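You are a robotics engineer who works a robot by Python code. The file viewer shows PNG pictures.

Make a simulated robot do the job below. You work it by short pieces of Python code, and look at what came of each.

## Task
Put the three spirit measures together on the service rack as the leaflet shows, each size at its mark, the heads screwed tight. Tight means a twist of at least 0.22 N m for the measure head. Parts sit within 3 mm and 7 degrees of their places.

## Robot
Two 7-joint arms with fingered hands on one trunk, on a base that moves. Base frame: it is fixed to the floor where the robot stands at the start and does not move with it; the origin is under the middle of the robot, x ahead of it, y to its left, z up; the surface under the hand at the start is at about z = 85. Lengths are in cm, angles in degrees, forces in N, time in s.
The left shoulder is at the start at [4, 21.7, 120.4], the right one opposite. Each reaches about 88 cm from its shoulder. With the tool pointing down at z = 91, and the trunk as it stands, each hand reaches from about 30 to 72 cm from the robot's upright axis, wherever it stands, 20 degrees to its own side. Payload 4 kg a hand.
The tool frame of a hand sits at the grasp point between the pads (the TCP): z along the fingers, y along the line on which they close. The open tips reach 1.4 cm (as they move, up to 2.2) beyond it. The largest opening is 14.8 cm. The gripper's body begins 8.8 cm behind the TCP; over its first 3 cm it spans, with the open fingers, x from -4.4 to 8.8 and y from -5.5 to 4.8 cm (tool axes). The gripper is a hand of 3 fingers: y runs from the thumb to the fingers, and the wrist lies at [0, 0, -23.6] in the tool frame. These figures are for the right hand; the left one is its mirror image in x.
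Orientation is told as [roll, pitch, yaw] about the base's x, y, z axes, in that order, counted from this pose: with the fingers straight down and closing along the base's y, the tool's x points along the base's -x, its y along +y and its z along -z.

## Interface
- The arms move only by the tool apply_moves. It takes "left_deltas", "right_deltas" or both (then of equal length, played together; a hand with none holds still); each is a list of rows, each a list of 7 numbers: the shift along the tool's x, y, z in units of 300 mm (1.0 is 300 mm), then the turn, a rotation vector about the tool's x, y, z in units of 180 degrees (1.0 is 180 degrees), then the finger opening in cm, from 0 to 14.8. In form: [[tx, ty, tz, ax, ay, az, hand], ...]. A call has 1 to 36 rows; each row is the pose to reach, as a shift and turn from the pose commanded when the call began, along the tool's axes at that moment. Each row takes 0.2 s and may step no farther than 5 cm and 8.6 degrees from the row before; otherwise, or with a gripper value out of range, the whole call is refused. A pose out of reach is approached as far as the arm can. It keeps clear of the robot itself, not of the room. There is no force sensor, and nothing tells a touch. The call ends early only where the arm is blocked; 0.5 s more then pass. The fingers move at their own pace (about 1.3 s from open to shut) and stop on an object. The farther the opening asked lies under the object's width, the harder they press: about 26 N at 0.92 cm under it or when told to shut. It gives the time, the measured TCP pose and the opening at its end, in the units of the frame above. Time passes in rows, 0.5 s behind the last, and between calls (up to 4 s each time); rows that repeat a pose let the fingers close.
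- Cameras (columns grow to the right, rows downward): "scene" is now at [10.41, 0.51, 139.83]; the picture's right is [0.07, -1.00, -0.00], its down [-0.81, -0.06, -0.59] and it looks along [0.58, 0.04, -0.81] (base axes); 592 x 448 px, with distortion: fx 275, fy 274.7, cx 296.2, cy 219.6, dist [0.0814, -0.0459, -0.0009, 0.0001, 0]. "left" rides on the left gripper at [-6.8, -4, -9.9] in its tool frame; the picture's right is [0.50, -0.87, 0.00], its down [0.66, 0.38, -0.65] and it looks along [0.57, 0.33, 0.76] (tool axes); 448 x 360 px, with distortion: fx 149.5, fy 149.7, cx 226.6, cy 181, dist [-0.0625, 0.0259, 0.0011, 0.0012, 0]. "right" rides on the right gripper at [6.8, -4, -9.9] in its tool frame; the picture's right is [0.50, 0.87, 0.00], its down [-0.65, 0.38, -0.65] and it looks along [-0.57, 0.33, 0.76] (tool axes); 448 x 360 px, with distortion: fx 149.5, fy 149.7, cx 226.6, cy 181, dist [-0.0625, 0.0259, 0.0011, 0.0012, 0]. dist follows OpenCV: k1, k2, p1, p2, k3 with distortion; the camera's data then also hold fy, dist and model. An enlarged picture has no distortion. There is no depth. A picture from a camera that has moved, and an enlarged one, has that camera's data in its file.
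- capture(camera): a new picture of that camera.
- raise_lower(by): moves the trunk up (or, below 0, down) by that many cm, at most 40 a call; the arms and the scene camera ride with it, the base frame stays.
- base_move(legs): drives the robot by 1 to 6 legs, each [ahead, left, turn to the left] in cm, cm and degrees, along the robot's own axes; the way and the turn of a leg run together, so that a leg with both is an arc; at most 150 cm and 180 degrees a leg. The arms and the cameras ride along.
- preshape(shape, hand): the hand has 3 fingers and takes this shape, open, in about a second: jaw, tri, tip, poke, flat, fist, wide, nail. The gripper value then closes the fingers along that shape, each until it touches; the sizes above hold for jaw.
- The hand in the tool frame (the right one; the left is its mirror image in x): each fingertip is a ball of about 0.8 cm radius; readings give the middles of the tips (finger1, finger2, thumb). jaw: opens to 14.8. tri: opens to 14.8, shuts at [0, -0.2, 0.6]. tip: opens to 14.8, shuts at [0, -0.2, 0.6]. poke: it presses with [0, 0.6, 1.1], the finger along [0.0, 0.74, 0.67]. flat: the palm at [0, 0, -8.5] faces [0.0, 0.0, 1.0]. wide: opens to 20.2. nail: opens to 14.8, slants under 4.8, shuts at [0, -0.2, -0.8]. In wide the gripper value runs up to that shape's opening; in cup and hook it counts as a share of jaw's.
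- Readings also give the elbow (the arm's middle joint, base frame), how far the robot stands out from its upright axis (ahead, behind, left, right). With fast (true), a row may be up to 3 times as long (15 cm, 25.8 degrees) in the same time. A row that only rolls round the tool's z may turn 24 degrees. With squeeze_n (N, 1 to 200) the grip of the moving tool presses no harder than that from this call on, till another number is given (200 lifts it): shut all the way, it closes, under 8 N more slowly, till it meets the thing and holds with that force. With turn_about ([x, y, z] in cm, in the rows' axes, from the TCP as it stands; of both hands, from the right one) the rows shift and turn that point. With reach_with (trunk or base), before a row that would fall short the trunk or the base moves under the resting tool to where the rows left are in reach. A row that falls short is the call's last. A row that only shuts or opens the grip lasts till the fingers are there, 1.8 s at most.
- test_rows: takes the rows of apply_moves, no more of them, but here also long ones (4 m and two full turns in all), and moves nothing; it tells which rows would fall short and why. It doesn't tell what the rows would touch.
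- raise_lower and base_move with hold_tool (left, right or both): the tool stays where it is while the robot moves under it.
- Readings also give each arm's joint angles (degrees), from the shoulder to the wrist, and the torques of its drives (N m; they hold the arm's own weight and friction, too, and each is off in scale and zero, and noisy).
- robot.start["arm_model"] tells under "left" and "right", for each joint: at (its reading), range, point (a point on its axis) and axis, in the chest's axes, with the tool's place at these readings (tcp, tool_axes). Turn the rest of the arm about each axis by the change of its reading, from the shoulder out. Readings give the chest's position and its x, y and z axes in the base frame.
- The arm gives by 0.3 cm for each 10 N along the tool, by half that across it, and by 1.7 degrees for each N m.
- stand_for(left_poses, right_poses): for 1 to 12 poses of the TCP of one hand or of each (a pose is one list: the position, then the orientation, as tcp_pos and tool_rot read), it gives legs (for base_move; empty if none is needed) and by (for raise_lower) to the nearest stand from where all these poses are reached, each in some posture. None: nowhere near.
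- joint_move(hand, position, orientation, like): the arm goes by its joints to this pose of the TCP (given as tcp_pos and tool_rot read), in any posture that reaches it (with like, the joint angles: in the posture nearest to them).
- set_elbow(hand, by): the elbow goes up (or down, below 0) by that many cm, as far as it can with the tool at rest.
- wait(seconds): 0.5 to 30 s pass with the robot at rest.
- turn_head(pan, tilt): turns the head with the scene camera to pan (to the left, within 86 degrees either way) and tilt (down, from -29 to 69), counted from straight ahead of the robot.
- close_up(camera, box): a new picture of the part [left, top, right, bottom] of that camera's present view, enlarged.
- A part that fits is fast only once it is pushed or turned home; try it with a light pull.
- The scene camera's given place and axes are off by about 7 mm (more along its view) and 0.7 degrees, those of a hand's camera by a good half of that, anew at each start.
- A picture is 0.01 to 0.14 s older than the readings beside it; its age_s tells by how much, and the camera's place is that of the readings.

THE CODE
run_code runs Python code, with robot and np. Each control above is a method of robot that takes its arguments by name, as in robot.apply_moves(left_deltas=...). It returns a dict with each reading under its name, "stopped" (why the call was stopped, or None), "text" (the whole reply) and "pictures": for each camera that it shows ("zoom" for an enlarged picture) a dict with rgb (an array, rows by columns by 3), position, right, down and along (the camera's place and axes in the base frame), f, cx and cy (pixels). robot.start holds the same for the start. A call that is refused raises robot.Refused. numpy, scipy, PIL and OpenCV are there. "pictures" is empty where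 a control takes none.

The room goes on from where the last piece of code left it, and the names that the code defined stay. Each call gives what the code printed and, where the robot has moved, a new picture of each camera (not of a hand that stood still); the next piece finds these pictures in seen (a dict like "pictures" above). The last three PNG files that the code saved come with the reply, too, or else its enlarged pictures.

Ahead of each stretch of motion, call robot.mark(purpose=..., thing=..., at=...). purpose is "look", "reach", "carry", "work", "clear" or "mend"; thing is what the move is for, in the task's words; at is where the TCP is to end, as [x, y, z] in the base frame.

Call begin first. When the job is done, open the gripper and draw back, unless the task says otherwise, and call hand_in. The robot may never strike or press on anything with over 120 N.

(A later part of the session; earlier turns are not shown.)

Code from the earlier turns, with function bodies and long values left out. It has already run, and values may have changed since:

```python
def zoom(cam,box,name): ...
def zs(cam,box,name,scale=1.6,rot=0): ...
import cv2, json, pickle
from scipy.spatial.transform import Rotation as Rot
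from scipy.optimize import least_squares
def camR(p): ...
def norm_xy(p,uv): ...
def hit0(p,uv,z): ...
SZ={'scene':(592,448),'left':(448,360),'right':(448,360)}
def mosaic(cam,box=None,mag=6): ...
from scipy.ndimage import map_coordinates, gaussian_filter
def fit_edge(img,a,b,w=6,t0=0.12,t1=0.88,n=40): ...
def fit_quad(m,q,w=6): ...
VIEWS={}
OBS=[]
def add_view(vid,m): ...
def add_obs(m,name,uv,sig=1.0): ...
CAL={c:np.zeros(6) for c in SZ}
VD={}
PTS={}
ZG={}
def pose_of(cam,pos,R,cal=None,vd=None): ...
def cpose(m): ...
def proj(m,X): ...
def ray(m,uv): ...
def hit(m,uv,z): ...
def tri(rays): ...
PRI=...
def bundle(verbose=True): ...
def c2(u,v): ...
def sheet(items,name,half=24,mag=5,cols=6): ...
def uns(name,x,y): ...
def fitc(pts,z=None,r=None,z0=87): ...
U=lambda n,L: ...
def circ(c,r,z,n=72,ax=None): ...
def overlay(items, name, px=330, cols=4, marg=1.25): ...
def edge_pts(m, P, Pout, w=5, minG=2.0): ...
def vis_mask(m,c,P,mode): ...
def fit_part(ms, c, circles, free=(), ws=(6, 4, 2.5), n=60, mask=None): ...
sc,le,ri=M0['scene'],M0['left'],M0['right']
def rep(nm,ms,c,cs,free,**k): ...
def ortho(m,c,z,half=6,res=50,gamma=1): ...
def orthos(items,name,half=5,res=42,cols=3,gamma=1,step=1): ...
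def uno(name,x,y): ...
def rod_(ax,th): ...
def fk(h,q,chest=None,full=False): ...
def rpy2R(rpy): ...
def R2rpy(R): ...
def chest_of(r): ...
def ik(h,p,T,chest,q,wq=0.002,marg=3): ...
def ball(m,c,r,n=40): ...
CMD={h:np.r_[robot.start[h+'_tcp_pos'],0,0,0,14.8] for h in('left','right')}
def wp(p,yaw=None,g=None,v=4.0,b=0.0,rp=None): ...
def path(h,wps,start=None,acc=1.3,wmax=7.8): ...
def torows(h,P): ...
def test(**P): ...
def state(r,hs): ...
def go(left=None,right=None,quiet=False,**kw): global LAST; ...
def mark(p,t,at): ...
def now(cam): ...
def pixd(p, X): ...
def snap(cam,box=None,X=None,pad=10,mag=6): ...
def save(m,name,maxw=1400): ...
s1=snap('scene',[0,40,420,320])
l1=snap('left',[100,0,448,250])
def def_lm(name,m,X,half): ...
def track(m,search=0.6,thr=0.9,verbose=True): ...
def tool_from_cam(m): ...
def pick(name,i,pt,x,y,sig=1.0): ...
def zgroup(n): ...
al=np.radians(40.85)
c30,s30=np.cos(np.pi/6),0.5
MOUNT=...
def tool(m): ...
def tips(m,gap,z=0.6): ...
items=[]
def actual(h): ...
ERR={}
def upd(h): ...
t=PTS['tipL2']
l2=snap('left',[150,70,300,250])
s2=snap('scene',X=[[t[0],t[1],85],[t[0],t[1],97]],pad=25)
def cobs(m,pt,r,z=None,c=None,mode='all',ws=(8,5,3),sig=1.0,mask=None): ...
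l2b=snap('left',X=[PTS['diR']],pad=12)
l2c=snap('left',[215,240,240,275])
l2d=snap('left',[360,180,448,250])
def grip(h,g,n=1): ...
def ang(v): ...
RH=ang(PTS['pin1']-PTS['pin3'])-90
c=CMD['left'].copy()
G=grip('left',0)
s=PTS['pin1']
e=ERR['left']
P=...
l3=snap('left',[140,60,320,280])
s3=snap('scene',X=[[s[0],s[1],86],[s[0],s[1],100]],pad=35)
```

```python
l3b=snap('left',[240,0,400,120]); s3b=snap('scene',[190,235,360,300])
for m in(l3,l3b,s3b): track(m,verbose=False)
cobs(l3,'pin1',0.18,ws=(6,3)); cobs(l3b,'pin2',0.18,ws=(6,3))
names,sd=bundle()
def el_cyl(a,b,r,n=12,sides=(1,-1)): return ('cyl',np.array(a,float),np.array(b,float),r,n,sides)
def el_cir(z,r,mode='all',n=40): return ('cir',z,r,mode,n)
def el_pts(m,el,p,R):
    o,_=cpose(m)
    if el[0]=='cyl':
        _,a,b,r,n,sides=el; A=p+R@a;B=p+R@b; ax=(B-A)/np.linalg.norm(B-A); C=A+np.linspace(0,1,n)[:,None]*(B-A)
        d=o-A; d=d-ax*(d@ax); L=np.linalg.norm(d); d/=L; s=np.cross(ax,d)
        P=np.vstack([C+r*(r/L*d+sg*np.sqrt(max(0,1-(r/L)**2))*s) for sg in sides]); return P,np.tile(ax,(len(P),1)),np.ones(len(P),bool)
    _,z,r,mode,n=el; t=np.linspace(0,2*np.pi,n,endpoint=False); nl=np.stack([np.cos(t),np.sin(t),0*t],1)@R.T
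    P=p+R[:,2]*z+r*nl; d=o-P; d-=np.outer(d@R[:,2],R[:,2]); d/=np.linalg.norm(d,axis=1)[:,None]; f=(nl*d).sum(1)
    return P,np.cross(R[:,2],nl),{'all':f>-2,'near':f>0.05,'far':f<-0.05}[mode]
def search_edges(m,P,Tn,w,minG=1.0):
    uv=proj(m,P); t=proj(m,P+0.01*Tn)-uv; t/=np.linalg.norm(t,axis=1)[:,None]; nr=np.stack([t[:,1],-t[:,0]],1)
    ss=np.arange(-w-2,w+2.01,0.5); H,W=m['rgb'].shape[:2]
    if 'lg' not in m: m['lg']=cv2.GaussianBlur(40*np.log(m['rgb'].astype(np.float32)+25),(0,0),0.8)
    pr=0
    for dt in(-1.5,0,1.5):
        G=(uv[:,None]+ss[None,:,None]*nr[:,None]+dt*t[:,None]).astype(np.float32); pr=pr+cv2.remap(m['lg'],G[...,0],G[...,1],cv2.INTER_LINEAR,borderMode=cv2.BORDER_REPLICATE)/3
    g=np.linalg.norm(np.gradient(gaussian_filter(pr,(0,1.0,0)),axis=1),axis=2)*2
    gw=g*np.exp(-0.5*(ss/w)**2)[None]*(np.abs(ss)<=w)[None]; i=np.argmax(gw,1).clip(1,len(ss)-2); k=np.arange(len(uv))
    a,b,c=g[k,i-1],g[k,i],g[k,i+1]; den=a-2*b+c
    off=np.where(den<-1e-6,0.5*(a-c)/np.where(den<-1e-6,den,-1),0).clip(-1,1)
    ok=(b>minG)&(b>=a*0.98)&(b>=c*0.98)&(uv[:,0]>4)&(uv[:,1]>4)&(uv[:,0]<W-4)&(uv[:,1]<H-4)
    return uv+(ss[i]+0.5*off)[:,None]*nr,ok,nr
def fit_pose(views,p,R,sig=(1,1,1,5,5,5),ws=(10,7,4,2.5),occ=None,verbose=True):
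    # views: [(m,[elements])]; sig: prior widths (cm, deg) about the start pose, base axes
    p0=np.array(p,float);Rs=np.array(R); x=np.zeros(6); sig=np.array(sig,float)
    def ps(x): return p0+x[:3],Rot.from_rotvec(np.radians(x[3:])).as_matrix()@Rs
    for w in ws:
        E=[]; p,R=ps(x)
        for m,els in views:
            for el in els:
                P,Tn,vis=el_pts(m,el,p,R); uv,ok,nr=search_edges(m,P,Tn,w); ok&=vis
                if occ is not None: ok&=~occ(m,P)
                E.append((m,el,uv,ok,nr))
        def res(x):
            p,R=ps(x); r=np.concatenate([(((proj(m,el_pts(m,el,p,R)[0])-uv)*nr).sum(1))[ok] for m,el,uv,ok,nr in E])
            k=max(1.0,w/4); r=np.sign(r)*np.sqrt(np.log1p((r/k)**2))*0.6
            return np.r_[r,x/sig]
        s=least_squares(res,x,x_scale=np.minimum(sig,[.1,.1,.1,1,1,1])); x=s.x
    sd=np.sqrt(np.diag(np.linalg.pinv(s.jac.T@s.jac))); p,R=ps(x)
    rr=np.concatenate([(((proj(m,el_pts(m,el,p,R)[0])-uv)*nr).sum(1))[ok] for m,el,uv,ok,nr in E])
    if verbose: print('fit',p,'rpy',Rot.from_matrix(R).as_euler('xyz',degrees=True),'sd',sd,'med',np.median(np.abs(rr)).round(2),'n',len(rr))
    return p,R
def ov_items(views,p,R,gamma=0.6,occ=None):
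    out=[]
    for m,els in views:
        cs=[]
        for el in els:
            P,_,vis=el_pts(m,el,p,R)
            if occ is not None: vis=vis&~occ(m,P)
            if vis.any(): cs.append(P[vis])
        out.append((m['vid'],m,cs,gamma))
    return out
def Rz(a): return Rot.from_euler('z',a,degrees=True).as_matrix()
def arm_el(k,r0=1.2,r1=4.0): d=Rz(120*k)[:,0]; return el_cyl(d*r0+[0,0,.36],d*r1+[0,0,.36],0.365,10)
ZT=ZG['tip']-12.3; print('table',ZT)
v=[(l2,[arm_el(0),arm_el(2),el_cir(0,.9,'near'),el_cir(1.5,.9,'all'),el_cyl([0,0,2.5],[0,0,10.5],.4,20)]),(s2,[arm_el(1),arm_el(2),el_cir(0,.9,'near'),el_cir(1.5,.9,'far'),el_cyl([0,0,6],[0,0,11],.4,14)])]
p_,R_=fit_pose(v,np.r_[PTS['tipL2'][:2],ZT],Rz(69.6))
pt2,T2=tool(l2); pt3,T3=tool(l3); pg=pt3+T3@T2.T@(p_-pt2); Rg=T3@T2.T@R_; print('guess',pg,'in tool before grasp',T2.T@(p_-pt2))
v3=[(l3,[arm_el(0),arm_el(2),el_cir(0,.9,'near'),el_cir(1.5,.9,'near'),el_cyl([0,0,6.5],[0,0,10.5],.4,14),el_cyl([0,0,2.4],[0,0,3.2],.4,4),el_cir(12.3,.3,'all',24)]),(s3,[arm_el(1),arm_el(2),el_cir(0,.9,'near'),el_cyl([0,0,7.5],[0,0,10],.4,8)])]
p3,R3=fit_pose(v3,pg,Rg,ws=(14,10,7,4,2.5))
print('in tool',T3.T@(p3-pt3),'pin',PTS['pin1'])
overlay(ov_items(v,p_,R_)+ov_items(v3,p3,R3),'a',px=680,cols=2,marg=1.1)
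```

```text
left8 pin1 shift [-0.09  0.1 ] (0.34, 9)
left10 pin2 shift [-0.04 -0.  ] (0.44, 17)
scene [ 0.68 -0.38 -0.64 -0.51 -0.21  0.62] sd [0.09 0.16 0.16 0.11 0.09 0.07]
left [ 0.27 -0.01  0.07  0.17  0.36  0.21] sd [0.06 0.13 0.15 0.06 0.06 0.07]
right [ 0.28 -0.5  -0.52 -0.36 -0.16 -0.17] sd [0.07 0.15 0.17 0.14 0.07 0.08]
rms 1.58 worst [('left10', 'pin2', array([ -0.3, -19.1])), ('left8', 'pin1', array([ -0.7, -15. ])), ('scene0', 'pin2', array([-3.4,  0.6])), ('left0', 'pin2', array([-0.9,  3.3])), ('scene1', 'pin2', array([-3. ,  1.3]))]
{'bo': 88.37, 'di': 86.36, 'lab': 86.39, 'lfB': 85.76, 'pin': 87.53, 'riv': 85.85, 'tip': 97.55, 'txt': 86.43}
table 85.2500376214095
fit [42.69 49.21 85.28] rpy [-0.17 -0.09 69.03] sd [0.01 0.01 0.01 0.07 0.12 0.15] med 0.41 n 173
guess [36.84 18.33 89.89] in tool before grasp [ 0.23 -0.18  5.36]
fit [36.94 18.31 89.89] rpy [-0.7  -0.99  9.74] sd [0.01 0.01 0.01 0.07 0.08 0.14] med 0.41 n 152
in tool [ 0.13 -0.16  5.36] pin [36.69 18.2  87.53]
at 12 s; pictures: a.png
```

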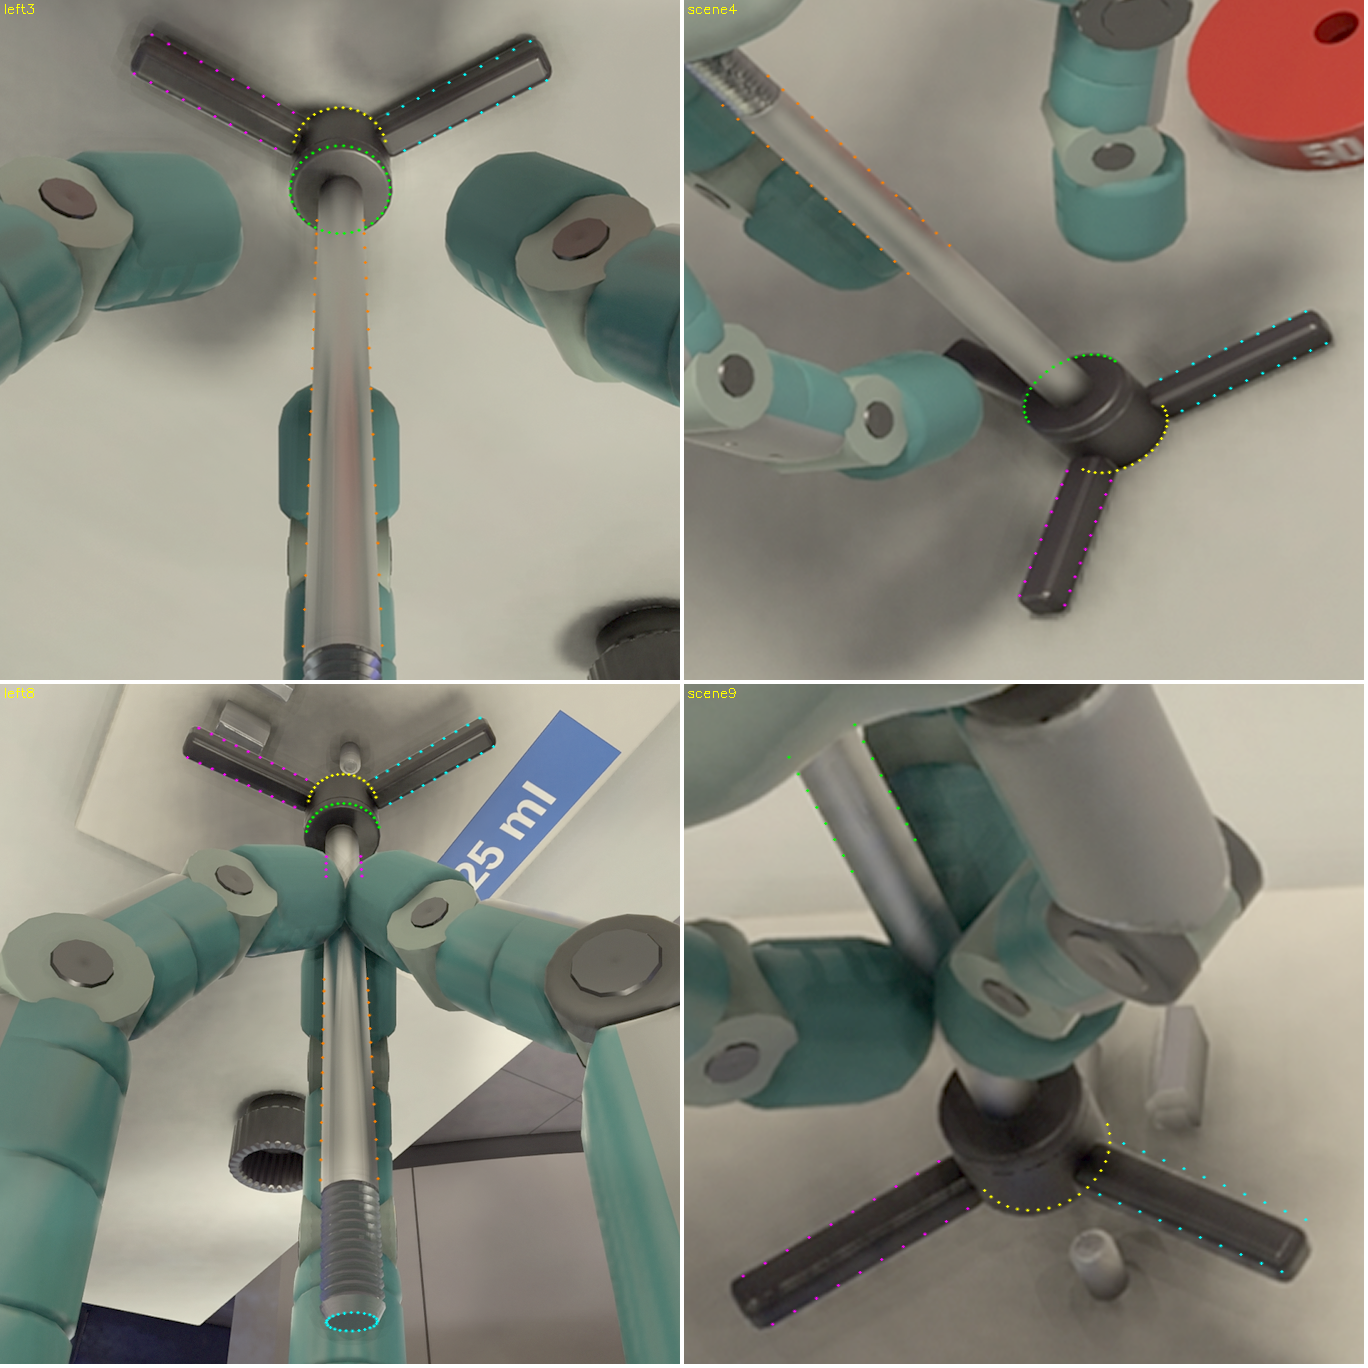

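```python
def drop(m,pt): OBS[:]=[o for o in OBS if not(o[0]==m['vid'] and o[1]==pt)]
drop(l3,'pin1'); drop(l3b,'pin2')
names,sd=bundle()
for vid in (l2b['vid'],l2d['vid'],l3['vid'],l3b['vid'],s3b['vid']): print(vid,[o[1] for o in OBS if o[0]==vid],VD.get(vid))
sheet([('pin1',l3,proj(l3,PTS['pin1'])),('pin2',l3b,proj(l3b,PTS['pin2'])),('pin1',s3,proj(s3,PTS['pin1'])),('tip',l2c,proj(l2c,PTS['tipL2'])),('diR',l2b,proj(l2b,PTS['diR'])),('B0',l3,proj(l3,PTS['labB1']))],'c',half=45,mag=5,cols=3)
```

```text
scene [ 0.66 -0.4  -0.66 -0.57 -0.13  0.7 ] sd [0.09 0.16 0.17 0.11 0.09 0.08]
left [ 0.36 -0.04  0.06  0.12  0.31  0.29] sd [0.07 0.13 0.15 0.07 0.06 0.08]
right [ 0.28 -0.52 -0.59 -0.28 -0.21 -0.08] sd [0.07 0.15 0.17 0.14 0.08 0.08]
rms 0.36 worst [('left7', 'labB1', array([-1.3,  0.2])), ('scene1', 'tipL2', array([0.1, 1.2])), ('left0', 'pin1', array([-0. ,  1.1])), ('scene1', 'diR', array([-0.6,  1.1])), ('right0', 'boL', array([1.1, 0.4]))]
{'bo': 88.38, 'di': 86.35, 'lab': 86.42, 'lfB': 85.76, 'pin': 87.5, 'riv': 85.87, 'tip': 97.55, 'txt': 86.47}
left5 ['diR'] [ 0. -0. -0.  0.  0.  0.]
left7 ['labBn', 'labBm', 'labB0', 'labB1', 'labYn', 'labY0'] [-0.01  0.    0.01  0.   -0.04  0.01]
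left8 ['labBm', 'labB1', 'labY0'] [ 0. -0.  0.  0.  0.  0.]
left10 ['labYn', 'labYm', 'labY0'] [ 0.  0.  0. -0. -0.  0.]
scene11 ['labBn', 'labBm', 'labB0', 'labB1', 'labYn', 'labYm', 'labY0', 'labY1', 'labRn', 'labRm', 'labR0', 'labR1'] [-0.  0.  0. -0. -0.  0.]
at 12 s; pictures: c.png
```

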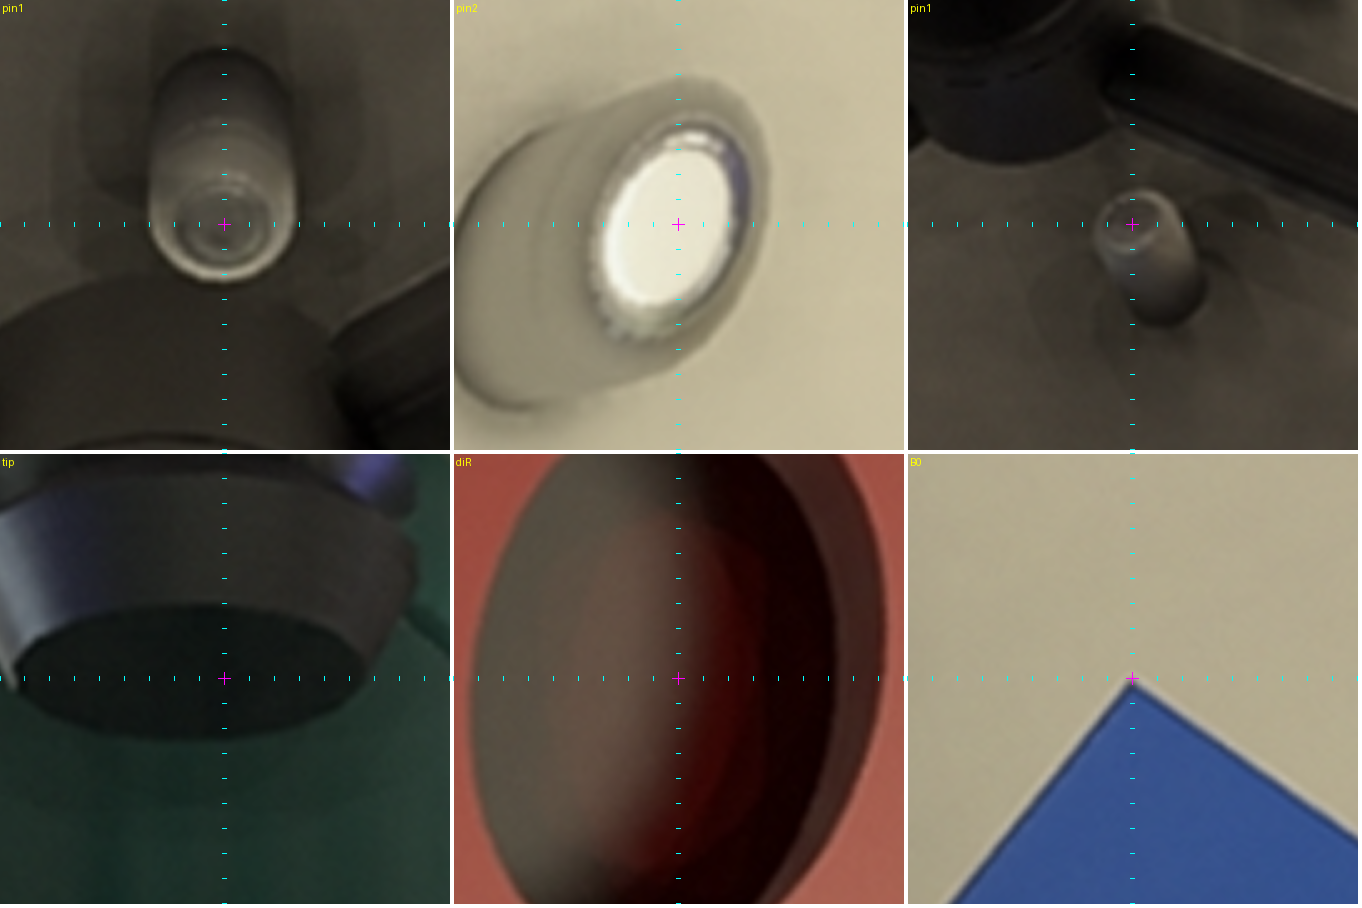

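```python
print(l3['cx'],l3['cy'],l2['cx'],l2['cy'])
pt3,T3=tool(l3)
def intool(m,X): p,T=tool(m); return proj(m,p+T@np.array(X,float))
d=np.array([c30,s30,0])
for X in (d*1.2+[0,0,.6],d*2.5+[0,0,-2],d*4+[0,0,-4],d*4+[0,0,-8],[0,0,0.6],[0,0,5],[0,0,-7]): print(np.array(X),intool(l3,X))
for v in (780,850,980,1060,1220,1330):
    row=l3['rgb'][v-3:v+4].astype(float).mean(0); g=np.linalg.norm(np.gradient(row,axis=0),axis=1)
    a=450+np.argmax(g[450:505]); b=596+np.argmax(g[596:650]); print(v,a,b,(a+b)/2)
for v in VIEWS: print(v,VIEWS[v]['pos'],VD.get(v))
```

```text
549.3841617523168 756.9820676375016 485.3659498207885 692.0939068100358
[1.04 0.6  0.6 ] [521.33 762.61]
[ 2.17  1.25 -2.  ] [520.25 952.34]
[ 3.46  2.   -4.  ] [ 520.11 1140.87]
[ 3.46  2.   -8.  ] [ 513.34 1524.19]
[0.  0.  0.6] [519.62 700.44]
[0 0 5] [523.87 554.77]
[ 0  0 -7] [ 503.1  1265.89]
780 481 615 548.0
850 481 615 548.0
980 486 608 547.0
1060 484 639 561.5
1220 471 598 534.5
1330 463 630 546.5
scene0 [ 10.41   0.51 139.83] [ 0.  0. -0. -0.  0.  0.]
left0 [ 51.16   5.49 126.07] [-0.   -0.    0.    0.    0.   -0.01]
right0 [ 34.05 -23.18 121.19] [ 0. -0. -0. -0. -0. -0.]
scene1 [ 10.29   0.71 139.84] [-0.   -0.    0.    0.   -0.   -0.01]
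left2 [ 47.67  46.5  110.64] [ 0.01  0.   -0.01 -0.    0.03  0.  ]
left3 [ 50.51  50.9  100.54] None
scene4 [ 10.32   0.72 139.84] None
left5 [ 50.51  50.9  100.54] [ 0. -0. -0.  0.  0.  0.]
left6 [ 50.51  50.9  100.54] None
left7 [ 50.51  50.9  100.54] [-0.01  0.    0.01  0.   -0.04  0.01]
left8 [ 42.02  12.15 105.12] [ 0. -0.  0.  0.  0.  0.]
scene9 [ 10.38   0.58 139.69] None
left10 [ 42.02  12.15 105.12] [ 0.  0.  0. -0. -0.  0.]
scene11 [ 10.38   0.58 139.69] [-0.  0.  0. -0. -0.  0.]
at 12 s; pictures: none, as the robot has not moved
```

```python
for pt,x,y in [('pin1',224,226),('pin2',668,228),('pin1',1128,222),('tipL2',192,672)]: pick('c',0,pt,x,y,1.5)
# views taken from one and the same pose share one id
def key_of(cam,pos,R):
    for v,d in VIEWS.items():
        if d['cam']==cam and np.abs(d['pos']-pos).max()<1e-6 and np.abs(d['R']-R).max()<1e-6: return v
ren={v:key_of(d['cam'],d['pos'],d['R']) for v,d in VIEWS.items()}
o2={}
for o in OBS: o2[(ren[o[0]],o[1])]=(ren[o[0]],)+tuple(o[1:])
OBS[:]=list(o2.values())
for m in (l2,l2b,l2c,l2d,l3,l3b,s1,s2,s3,s3b,l1): m['vid']=ren[m['vid']]
for v in list(VIEWS):
    if ren[v]!=v: VIEWS.pop(v); VD.pop(v,None)
def add_view(vid,m):
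    k=key_of(m['cam'],np.array(m['position'],float),camR(m))
    if k is None: VIEWS[vid]=dict(cam=m['cam'],pos=np.array(m['position'],float),R=camR(m)); k=vid
    m['vid']=k
def trial(vs_hand,vs_scene,fs,finger=True,ppsig=1e-6):
    cnt={}
    for o in OBS: cnt[o[1]]=cnt.get(o[1],0)+1
    gs=sorted({zgroup(n) for n in cnt if zgroup(n) and cnt[n]>1})
    names=sorted(n for n in cnt if cnt[n]>1 or zgroup(n) in gs); obs=[o for o in OBS if o[1] in names]; vids=sorted({o[0] for o in obs}); cams=list(SZ)
    x0=np.concatenate([CAL[c] for c in cams]+[np.zeros(6) for v in vids]+[PTS[n] for n in names]+[[ZG[g]] for g in gs]+[np.zeros(9)])
    iv=np.array([vids.index(o[0]) for o in obs]); ip=np.array([names.index(o[1]) for o in obs]); xy=np.array([o[2:4] for o in obs]); sg=np.array([o[4] for o in obs])
    ic=np.array([cams.index(VIEWS[v]['cam']) for v in vids]); VP=np.array([VIEWS[v]['pos'] for v in vids]); VR=np.array([VIEWS[v]['R'] for v in vids])
    vs=np.array([vs_scene if VIEWS[v]['cam']=='scene' else vs_hand for v in vids]); gi=np.array([(i,gs.index(zgroup(n))) for i,n in enumerate(names) if zgroup(n) in gs])
    nv,npn=len(vids),len(names); pri=np.array([PRI[c] for c in cams])
    def unpack(x): return x[:18].reshape(3,6),x[18:18+6*nv].reshape(nv,6),x[18+6*nv:18+6*nv+3*npn].reshape(npn,3),x[18+6*nv+3*npn:-9],x[-9:].reshape(3,3)
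    def res(x):
        C,V,P,Z,F=unpack(x); D=C[ic]+V
        O=VP+np.einsum('nij,nj->ni',VR,D[:,:3]); R=VR@Rot.from_rotvec(np.radians(D[:,3:])).as_matrix()
        q=np.einsum('nji,nj->ni',R[iv],P[ip]-O[iv]); Fo=F[ic[iv]]/100
        fg=[(C[1,0]+13*np.radians(C[1,4])-13*F[1,1]/100-0.02)/0.03] if finger else []
        return np.concatenate([((q[:,:2]/q[:,2:]*(1+Fo[:,:1])+Fo[:,1:]-xy)/sg[:,None]).ravel(),(C/pri).ravel(),(V/vs).ravel(),(P[gi[:,0],2]-Z[gi[:,1]])/0.015,F[:,0]/fs,(F[:,1:]/ppsig).ravel(),fg])
    s=least_squares(res,x0); C,V,P,Z,F=unpack(s.x); r=s.fun[:2*len(obs)]
    print('cost',round(2*s.cost,1),'obs rms',np.sqrt((r**2).mean()).round(2),'F%',F.tolist() and F.round(2).tolist(),'lab z',Z[gs.index('lab')].round(2)); print(C)
    if max(vs_hand)>0.02:
        for v,d in zip(vids,V): print('  ',v,VIEWS[v]['R']@d[:3],VIEWS[v]['R']@d[3:])
tight=[.01]*3+[.015]*3
trial(tight,tight,1e-4,False); trial(tight,tight,1e-4,True); trial(tight,tight,1,True); trial(tight,tight,1,True,1.0); trial([.2]*3+[.2]*3,tight,1e-4,True); trial([.2]*3+[.2]*3,tight,1,True)
```

```text
cost 97.4 obs rms 0.41 F% [[-0.0, 0.0, -0.0], [-0.0, 0.0, -0.0], [-0.0, -0.0, -0.0]] lab z 86.43
[[ 0.67 -0.42 -0.65 -0.55 -0.17  0.65]
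 [ 0.33 -0.01  0.06  0.15  0.33  0.25]
 [ 0.27 -0.46 -0.56 -0.26 -0.18 -0.12]]
cost 145.4 obs rms 0.49 F% [[-0.0, 0.0, -0.0], [-0.0, 0.0, -0.0], [-0.0, -0.0, -0.0]] lab z 86.27
[[ 0.75 -0.48 -0.51 -0.47 -0.42  0.35]
 [-0.    0.02  0.13  0.37  0.59 -0.06]
 [ 0.15 -0.33 -0.26 -0.43  0.05 -0.42]]
cost 118.4 obs rms 0.44 F% [[-1.64, 0.0, -0.0], [-0.64, -0.0, -0.0], [-0.9, 0.0, -0.0]] lab z 86.34
[[ 0.75 -0.67  0.35 -0.54 -0.4   0.31]
 [-0.03  0.03  0.15  0.35  0.58 -0.12]
 [ 0.1  -0.14 -0.05 -0.33 -0.04 -0.44]]
cost 102.2 obs rms 0.4 F% [[-1.31, 0.04, -0.85], [-0.95, -0.31, -0.56], [-0.86, 0.15, 0.35]] lab z 86.19
[[ 0.84 -0.78  0.03 -0.17 -0.3   0.31]
 [-0.07 -0.19  0.2   0.58  0.55 -0.07]
 [-0.1  -0.06 -0.21 -0.32 -0.13 -0.43]]
cost 38.8 obs rms 0.26 F% [[-0.0, 0.0, -0.0], [0.0, 0.0, -0.0], [-0.0, 0.0, -0.0]] lab z 86.38
[[ 0.52 -0.47 -0.41 -0.44 -0.35  0.45]
 [-0.05 -0.14  0.01 -0.08  0.31  0.03]
 [ 0.2  -0.12 -0.14 -0.25 -0.01 -0.21]]
   left0 [ 0.03 -0.02 -0.12] [-0.04  0.05  0.12]
   left2 [ 0.15 -0.01  0.07] [-0.06 -0.02  0.08]
   left3 [ 0.1  -0.01 -0.01] [-0.03 -0.   -0.03]
   left8 [-0.17  0.09 -0.03] [-0.    0.05 -0.03]
   right0 [-0.22  0.11 -0.03] [-0.   -0.19  0.1 ]
   scene0 [-0. -0.  0.] [-0.  0. -0.]
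   scene1 [ 0.  0. -0.] [-0. -0.  0.]
   scene9 [ 0.  0. -0.] [ 0.  0. -0.]
cost 37.8 obs rms 0.26 F% [[-0.54, 0.0, -0.0], [-0.01, 0.0, -0.0], [-0.38, 0.0, -0.0]] lab z 86.38
[[ 0.51 -0.5  -0.18 -0.47 -0.32  0.45]
 [-0.05 -0.12  0.   -0.06  0.31  0.03]
 [ 0.2  -0.11 -0.12 -0.23 -0.05 -0.21]]
   left0 [ 0.01 -0.04 -0.08] [-0.04  0.02  0.12]
   left2 [0.15 0.01 0.06] [-0.08 -0.    0.07]
   left3 [ 0.08  0.   -0.03] [-0.03  0.   -0.02]
   left8 [-0.18  0.08 -0.03] [-0.01  0.05 -0.03]
   right0 [-0.2   0.11 -0.03] [-0.02 -0.18  0.08]
   scene0 [-0. -0.  0.] [-0.  0. -0.]
   scene1 [ 0.  0. -0.] [-0. -0.  0.]
   scene9 [ 0.  0. -0.] [ 0.  0. -0.]
at 12 s; pictures: none, as the robot has not moved
```

```python
import inspect
VS={'scene':np.array([.015]*3+[.02]*3),'left':np.array([.15]*3+[.12]*3),'right':np.array([.15]*3+[.12]*3)}
FING={'left':0.02}   # sideways place of the far finger, cm at 13 cm
EXTRA=[]
def bundle(verbose=True):
    cnt={}
    for o in OBS: cnt[o[1]]=cnt.get(o[1],0)+1
    gs=sorted({zgroup(n) for n in cnt if zgroup(n) and cnt[n]>1})
    names=sorted(n for n in cnt if cnt[n]>1 or zgroup(n) in gs)
    obs=[o for o in OBS if o[1] in names]; vids=sorted({o[0] for o in obs}); cams=list(SZ)
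    for n in names:
        if n not in PTS:
            rs=[]
            for o in obs:
                if o[1]==n:
                    v=VIEWS[o[0]]; p,R=pose_of(v['cam'],v['pos'],v['R'],vd=VD.get(o[0])); d=R@np.array([o[2],o[3],1]); rs.append((p,d/np.linalg.norm(d)))
            PTS[n]=tri(rs)[0] if len(rs)>1 else rs[0][0]+rs[0][1]*(ZG.get(zgroup(n),87)-rs[0][0][2])/rs[0][1][2]
    x0=np.concatenate([CAL[c] for c in cams]+[VD.get(v,np.zeros(6)) for v in vids]+[PTS[n] for n in names]+[[np.mean([PTS[n][2] for n in names if zgroup(n)==g])] for g in gs])
    iv=np.array([vids.index(o[0]) for o in obs]); ip=np.array([names.index(o[1]) for o in obs]); xy=np.array([o[2:4] for o in obs]); sg=np.array([o[4] for o in obs])
    ic=np.array([cams.index(VIEWS[v]['cam']) for v in vids]); VP=np.array([VIEWS[v]['pos'] for v in vids]); VR=np.array([VIEWS[v]['R'] for v in vids])
    vs=np.array([VIEWS[v].get('sig',VS[VIEWS[v]['cam']]) for v in vids])
    gi=np.array([(i,gs.index(zgroup(n))) for i,n in enumerate(names) if zgroup(n) in gs])
    nv,npn=len(vids),len(names); pri=np.array([PRI[c] for c in cams])
    def unpack(x): return x[:18].reshape(3,6),x[18:18+6*nv].reshape(nv,6),x[18+6*nv:18+6*nv+3*npn].reshape(npn,3),x[18+6*nv+3*npn:]
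    def res(x):
        C,V,P,Z=unpack(x); D=C[ic]+V
        O=VP+np.einsum('nij,nj->ni',VR,D[:,:3]); R=VR@Rot.from_rotvec(np.radians(D[:,3:])).as_matrix()
        q=np.einsum('nji,nj->ni',R[iv],P[ip]-O[iv])
        fg=[(C[cams.index(h),0]+13*np.radians(C[cams.index(h),4])-f)/0.03 for h,f in FING.items()]
        ex=[e(dict(zip(cams,C)),dict(zip(gs,Z))) for e in EXTRA]
        return np.concatenate([((q[:,:2]/q[:,2:]-xy)/sg[:,None]).ravel(),(C/pri).ravel(),(V/vs).ravel(),(P[gi[:,0],2]-Z[gi[:,1]])/0.015,fg,ex])
    s=least_squares(res,x0,loss='soft_l1',f_scale=2.0)
    C,V,P,Z=unpack(s.x); cov=np.linalg.pinv(s.jac.T@s.jac); sd=np.sqrt(np.diag(cov))
    for i,c in enumerate(cams): CAL[c]=C[i].copy()
    for i,v in enumerate(vids): VD[v]=V[i].copy()
    for i,n in enumerate(names): PTS[n]=P[i].copy()
    for i,g in enumerate(gs): ZG[g]=Z[i]
    r=res(s.x)[:2*len(obs)].reshape(-1,2)
    if verbose:
        for i,c in enumerate(cams): print(c,CAL[c],'sd',sd[6*i:6*i+6])
        print('rms',np.sqrt((r**2).mean()).round(2),'worst',[(obs[i][0],obs[i][1],r[i].round(1)) for i in np.argsort(-np.abs(r).max(1))[:4]])
        print({g:round(float(z),2) for g,z in ZG.items()})
    return names,unpack(sd)[2]
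bundle(); ZT=ZG['tip']-12.3
def toolc(m):
    # tool pose with the view's own correction
    o,R=cpose(m); c=CAL[m['cam']]; Rn=R@Rot.from_rotvec(np.radians(c[3:])).as_matrix().T; t,Rm=MOUNT[m['cam']]; T=Rn@Rm.T
    return o-Rn@c[:3]-T@t,T
p_,R_=fit_pose(v:=[(l2,[arm_el(0),arm_el(2),el_cir(0,.9,'near'),el_cir(1.5,.9,'all'),el_cyl([0,0,2.5],[0,0,10.5],.38,20)]),(s2,[arm_el(1),arm_el(2),el_cir(0,.9,'near'),el_cir(1.5,.9,'far'),el_cyl([0,0,6],[0,0,11],.38,14)])],np.r_[PTS['tipL2'][:2],ZT],Rz(69.6))
pt2,T2=toolc(l2); pt3,T3=toolc(l3); pg=pt3+T3@T2.T@(p_-pt2); Rg=T3@T2.T@R_; print('guess',pg,'in tool before grasp',T2.T@(p_-pt2))
p3,R3=fit_pose(v3,pg,Rg,ws=(14,10,7,4,2.5))
print('in tool',T3.T@(p3-pt3),'pin',PTS['pin1'],'tool',pt3)
for m in (l3,s3): print(m['vid'],'pin res',proj(m,PTS['pin1'])-[m['cx'],m['cy']]-np.array([o[2:4] for o in OBS if o[0]==m['vid'] and o[1]=='pin1'][0])*m['f'])
overlay(ov_items(v3,p3,R3),'a',px=680,cols=2,marg=1.1)
```

```text
scene [ 0.58 -0.54 -0.43 -0.47 -0.39  0.42] sd [0.16 0.19 0.22 0.13 0.12 0.12]
left [-0.06 -0.16 -0.01 -0.08  0.38  0.  ] sd [0.04 0.17 0.19 0.14 0.12 0.13]
right [ 0.22 -0.13 -0.17 -0.32  0.01 -0.31] sd [0.19 0.17 0.21 0.18 0.14 0.16]
rms 0.26 worst [('left3', 'labB1', array([-1.1,  0.3])), ('left0', 'pin1', array([-0.4,  1. ])), ('scene0', 'rivL', array([-0.6,  0.8])), ('right0', 'rivR', array([-0.4,  0.8]))]
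{'bo': 88.33, 'di': 86.31, 'lab': 86.38, 'lfB': 85.76, 'pin': 87.46, 'riv': 85.82, 'tip': 97.52, 'txt': 86.43}
fit [42.76 49.56 85.19] rpy [-0.19 -0.14 69.12] sd [0.01 0.01 0.01 0.07 0.12 0.15] med 0.39 n 168
guess [36.98 18.59 89.8 ] in tool before grasp [0.   0.08 5.42]
fit [37.11 18.56 89.85] rpy [-0.63 -1.23  9.69] sd [0.01 0.01 0.01 0.07 0.08 0.14] med 0.35 n 162
in tool [-0.13  0.1   5.38] pin [36.91 18.43 87.46] tool [36.97 18.5  95.23]
left8 pin res [-0.3  -0.03]
scene9 pin res [0.98 0.38]
at 12 s; pictures: a.png
```

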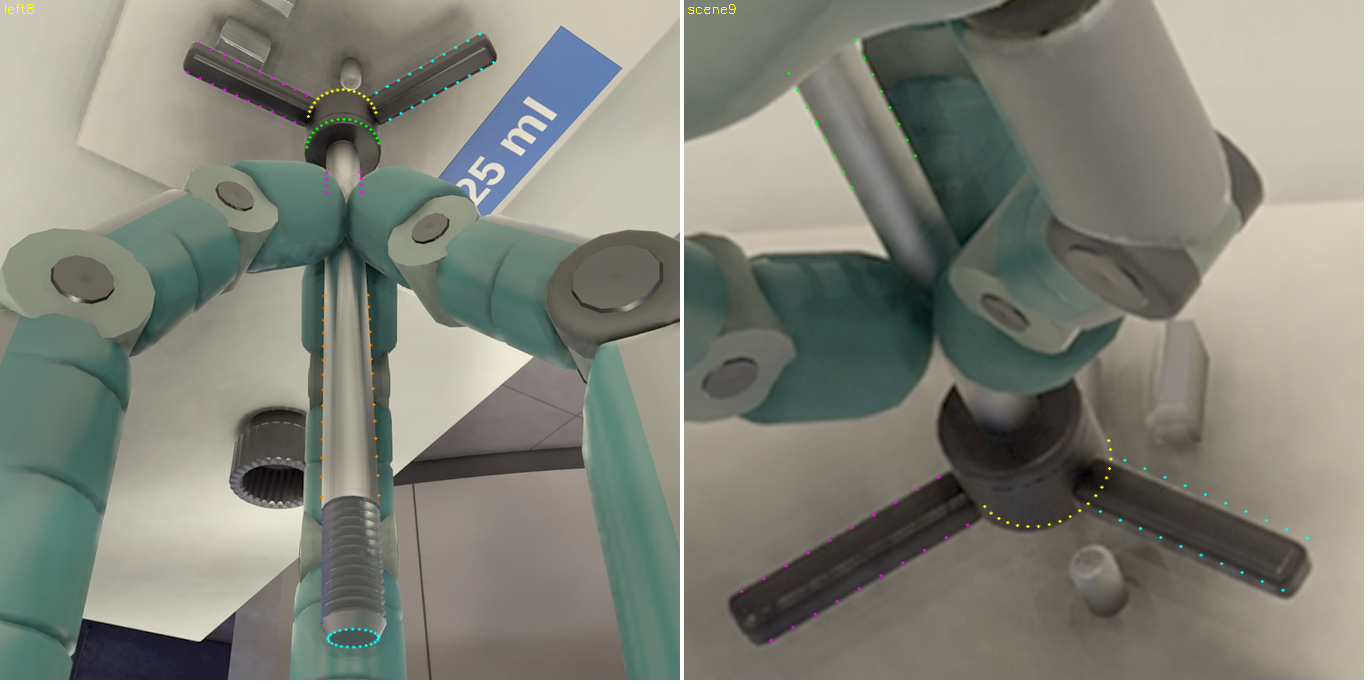

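```python
def aim(h,tcp,p,R,pd,Rd):
    dR=Rd@R.T; c=CMD[h]; pos=np.array(pd)+dR@(tcp-p)-(tcp-c[:3]); e=R2rpy(dR@rpy2R(c[3:6])); e[2]+=360*np.round((c[5]-e[2])/360)
    return pos,e
RH=ang(PTS['pin1']-PTS['pin3'])-90
pos,e=aim('left',pt3,p3,R3,np.r_[PTS['pin1'][:2],87.9],Rz(RH)); print(pos,e)
P=path('left',[wp(pos+[0,0,0.9],yaw=e[2],rp=e[:2],v=0.8,b=0.3),wp(pos,v=0.6)]); print(P)
r=go(left=P); upd('left')
def reg(m,verbose=True):
    # resection of one view on the tracked landmarks
    g=track(m,verbose=False); vid=m['vid']; V=VIEWS[vid]; obs=[o for o in OBS if o[0]==vid and o[1] in PTS]; vs=V.get('sig',VS[V['cam']])
    if not obs: print('no landmarks',vid); return
    X=np.array([PTS[o[1]] for o in obs]); xy=np.array([o[2:4] for o in obs]); sg=np.array([o[4] for o in obs])
    def res(x):
        o,R=pose_of(V['cam'],V['pos'],V['R'],vd=x); q=(X-o)@R; return np.r_[((q[:,:2]/q[:,2:]-xy)/sg[:,None]).ravel(),x/vs]
    s=least_squares(res,VD.get(vid,np.zeros(6)),loss='soft_l1',f_scale=2); VD[vid]=s.x
    if verbose: print(vid,len(obs),'marks; shift',V['R']@s.x[:3],'turn',V['R']@s.x[3:],'rms',np.sqrt((s.fun[:-6]**2).mean()).round(2))
def rackpts(ks='BYR'): return [PTS[f'lab{k}{i}'] for k in ks for i in range(4)]
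l4=snap('left',[170,0,400,280]); s4=snap('scene',[185,215,360,300]); reg(l4); reg(s4)
pt4,T4=toolc(l4)
v4=[(l4,v3[0][1]),(s4,v3[1][1][:3])]
p4,R4=fit_pose(v4,pt4+T4@T3.T@(p3-pt3),T4@T3.T@R3)
print('off pin',p4-PTS['pin1'],'tool',pt4,'cmd',CMD['left'])
overlay(ov_items(v4,p4,R4),'a',px=680,cols=2,marg=1.1)
```

```text
[36.85 18.08 92.99] [ -0.12   1.38 -24.74]
[[ 36.9   18.18  94.52  -0.05   0.55 -23.31   0.  ]
 [ 36.86  18.09  93.88  -0.11   1.29 -24.59   0.  ]
 [ 36.85  18.08  93.36  -0.12   1.38 -24.74   0.  ]
 [ 36.85  18.08  92.99  -0.12   1.38 -24.74   0.  ]]
left t=13.1 cmd [ 36.85  18.08  92.99  -0.12   1.38 -24.74   0.  ] | read [36.75 18.21 93.19] [-0.1, 1.5, -24.6] gap 0.44
   q [94.5, 44.3, -103.0, 130.7, -122.5, 97.3, -57.8] tq [9.55, -0.78, 5.67, 0.7, -0.08, -0.02, 0.03] tips [[-0.83, 0.45, 0.5], [0.92, 0.61, 0.61], [0.04, -0.83, 0.54]] elb [32.1, 45.07, 121.52]
left actual [36.9  18.22 93.17] [ -0.06   1.46 -24.46] err [0.04 0.14 0.18]
left12 5 marks; shift [-0.02  0.05  0.03] turn [-0.03  0.01 -0.03] rms 0.26
scene13 12 marks; shift [-0.  0. -0.] turn [-0.    0.    0.01] rms 0.29
fit [36.91 18.36 87.8 ] rpy [-0.26 -0.19  7.22] sd [0.01 0.01 0.02 0.15 0.15 0.15] med 0.42 n 146
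off pin [-0.   -0.07  0.35] tool [36.88 18.27 93.2 ] cmd [ 36.85  18.08  92.99  -0.12   1.38 -24.74   0.  ]
at 13 s; pictures: scene, left, a.png
```

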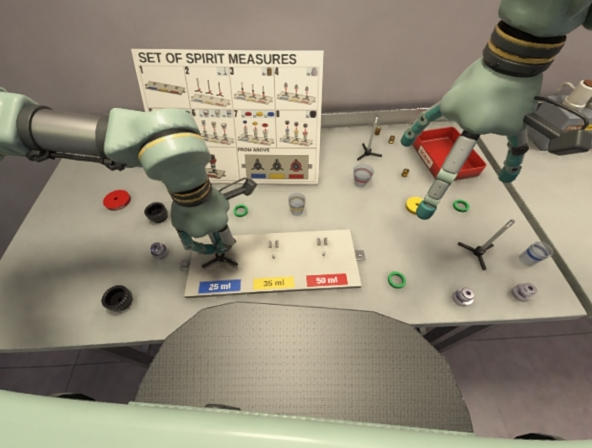

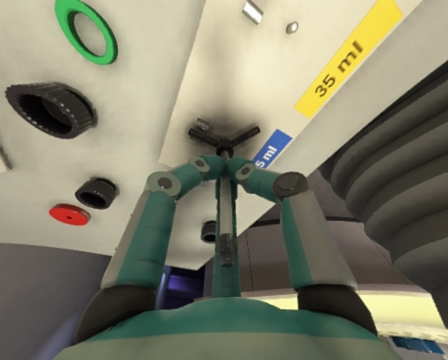

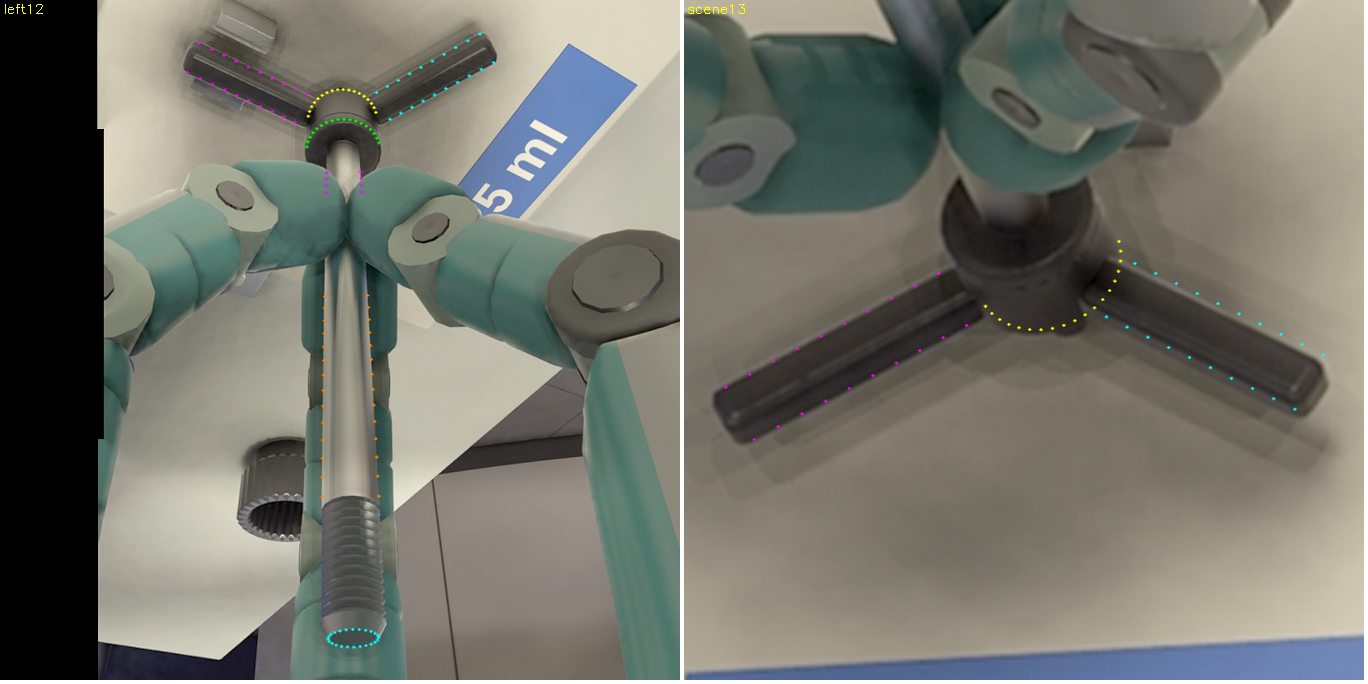

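```python
c=CMD['left']
P=path('left',[wp(c[:3]+[0,0.05,-0.3],v=0.4,b=0.1),wp(c[:3]+[0,0.05,-1.58],v=0.4)])
r=go(left=P); upd('left')
l5=snap('left',[170,0,400,280]); s5=snap('scene',[185,215,360,300]); reg(l5); reg(s5)
pt5,T5=toolc(l5)
v5=[(l5,v3[0][1]),(s5,v3[1][1][:3])]
p5,R5=fit_pose(v5,pt5+T5@T4.T@(p4-pt4),T5@T4.T@R4)
print('off pin',p5-PTS['pin1'],'in tool',T5.T@(p5-pt5),'rack',ZG['lab'])
overlay(ov_items(v5,p5,R5),'a',px=680,cols=2,marg=1.1)
```

```text
left t=14.7 cmd [ 36.85  18.13  91.41  -0.12   1.38 -24.74   0.  ] | read [36.87 18.29 91.82] [0.0, 1.4, -24.5] gap 0.44
   q [92.7, 44.2, -104.0, 130.4, -124.5, 96.1, -57.2] tq [8.74, -0.75, 4.63, 0.8, -0.01, -0.07, -0.03] tips [[-0.83, 0.45, 0.5], [0.94, 0.51, 0.55], [0.04, -0.83, 0.54]] elb [32.28, 44.88, 120.91]
left actual [36.86 18.22 91.75] [  0.     1.37 -24.43] err [0.01 0.09 0.33]
left14 5 marks; shift [-0.02  0.12  0.02] turn [-0.02  0.    0.  ] rms 0.3
scene15 12 marks; shift [ 0.  0. -0.] turn [-0.    0.    0.01] rms 0.3
fit [36.89 18.44 86.38] rpy [-1.12 -0.67  6.86] sd [0.01 0.01 0.02 0.19 0.19 0.19] med 0.62 n 132
off pin [-0.02  0.01 -1.08] in tool [-0.13  0.12  5.38] rack 86.38190867794786
at 15 s; pictures: scene, left, a.png
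```

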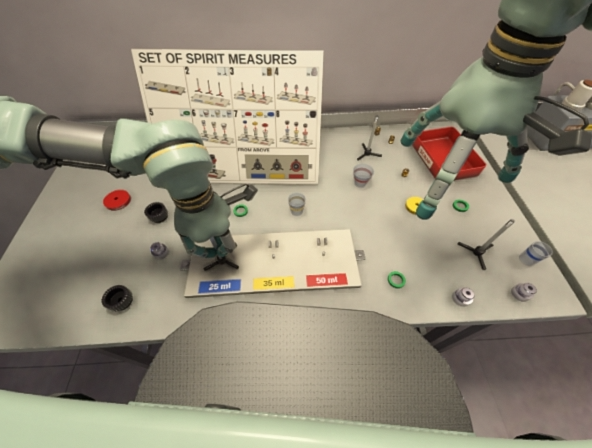

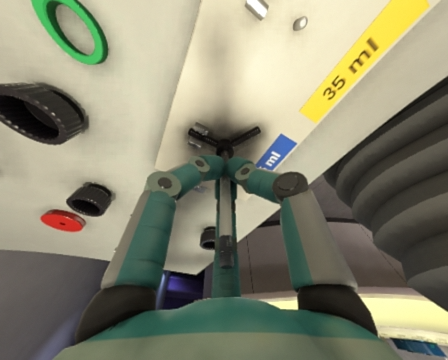

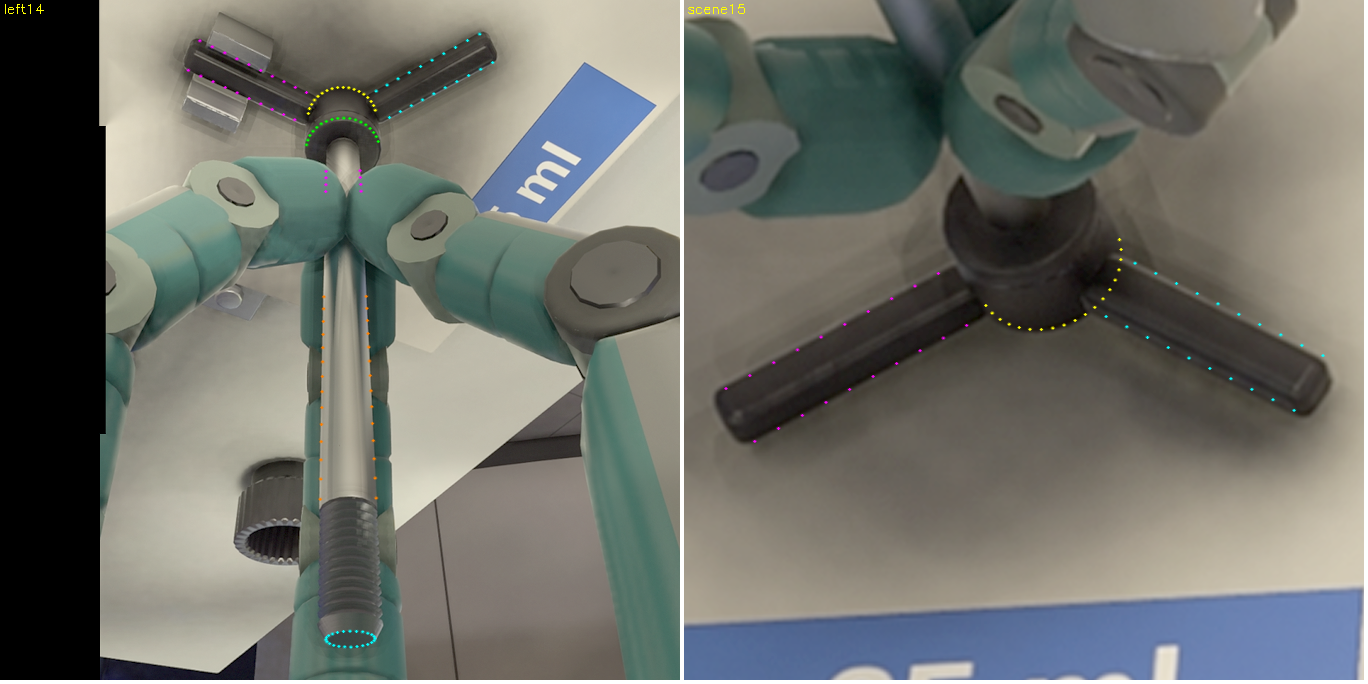

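```python
c=CMD['left'].copy(); G=grip('left',3.5); s=PTS['pin1']; b=PTS['boL']
P=np.vstack([G,path('left',[wp([c[0]+0.1,c[1]+0.1,104.5],rp=(0,0),v=3,b=2.5),wp([b[0],b[1],107],yaw=5,g=5)],start=G[-1])])
mark('clear','plunger of the 25 ml measure',[b[0],b[1],107])
r=go(left=P)
t=PTS['tipR']; upd('right'); e=ERR['right']
P=path('right',[wp(np.r_[t[:2],104]-e,37,3.5,b=5),wp(np.r_[t[:2],101]-e,v=2)])
mark('reach','plunger of the 35 ml measure',[t[0],t[1],90.5])
r=go(right=P); upd('right')
r1=snap('right',[120,40,448,260]); s6=snap('scene',[185,160,560,310]); reg(r1); reg(s6)
save(r1,'a'); save(s6,'b')
```

```text
left t=19.4 cmd [ 38.44  32.84 107.     0.     0.     5.     5.  ] | read [ 38.37  32.78 107.21] [0.2, 0.4, 5.0] gap 5.02
   q [116.1, 65.9, -100.9, 121.8, -113.9, 117.8, -69.1] tq [7.44, -3.97, 6.38, -0.37, 0.12, 0.04, 0.03] tips [[-2.82, 1.63, 0.55], [2.8, 1.56, 0.63], [-0.01, -3.23, 0.62]] elb [20.5, 53.71, 127.4]
right actual [ 40.94 -19.   111.38] [0.   0.16 0.  ] err [-0.    0.2   0.24]
right t=22.6 cmd [ 43.29 -37.19 100.76   0.     0.    37.     3.5 ] | read [ 43.04 -37.16 100.94] [0.3, 0.2, 37.0] gap 3.59
   q [95.8, 67.3, -89.0, 111.0, -124.7, 117.0, 57.8] tq [13.4, -1.9, 8.07, -0.37, -0.13, 0.4, 0.01] tips [[2.15, 1.14, 0.59], [-2.19, 1.31, 0.56], [0.0, -2.51, 0.58]] elb [20.59, -54.03, 121.99]
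right actual [ 43.03 -36.98 101.03] [ 0.34  0.17 36.9 ] err [-0.25  0.21  0.27]
no landmarks right16
scene17 12 marks; shift [ 0. -0. -0.] turn [-0.  0.  0.] rms 0.22
a scale 0.689
b scale 0.6375
at 23 s; pictures: scene, right, left, a.png, b.png
```

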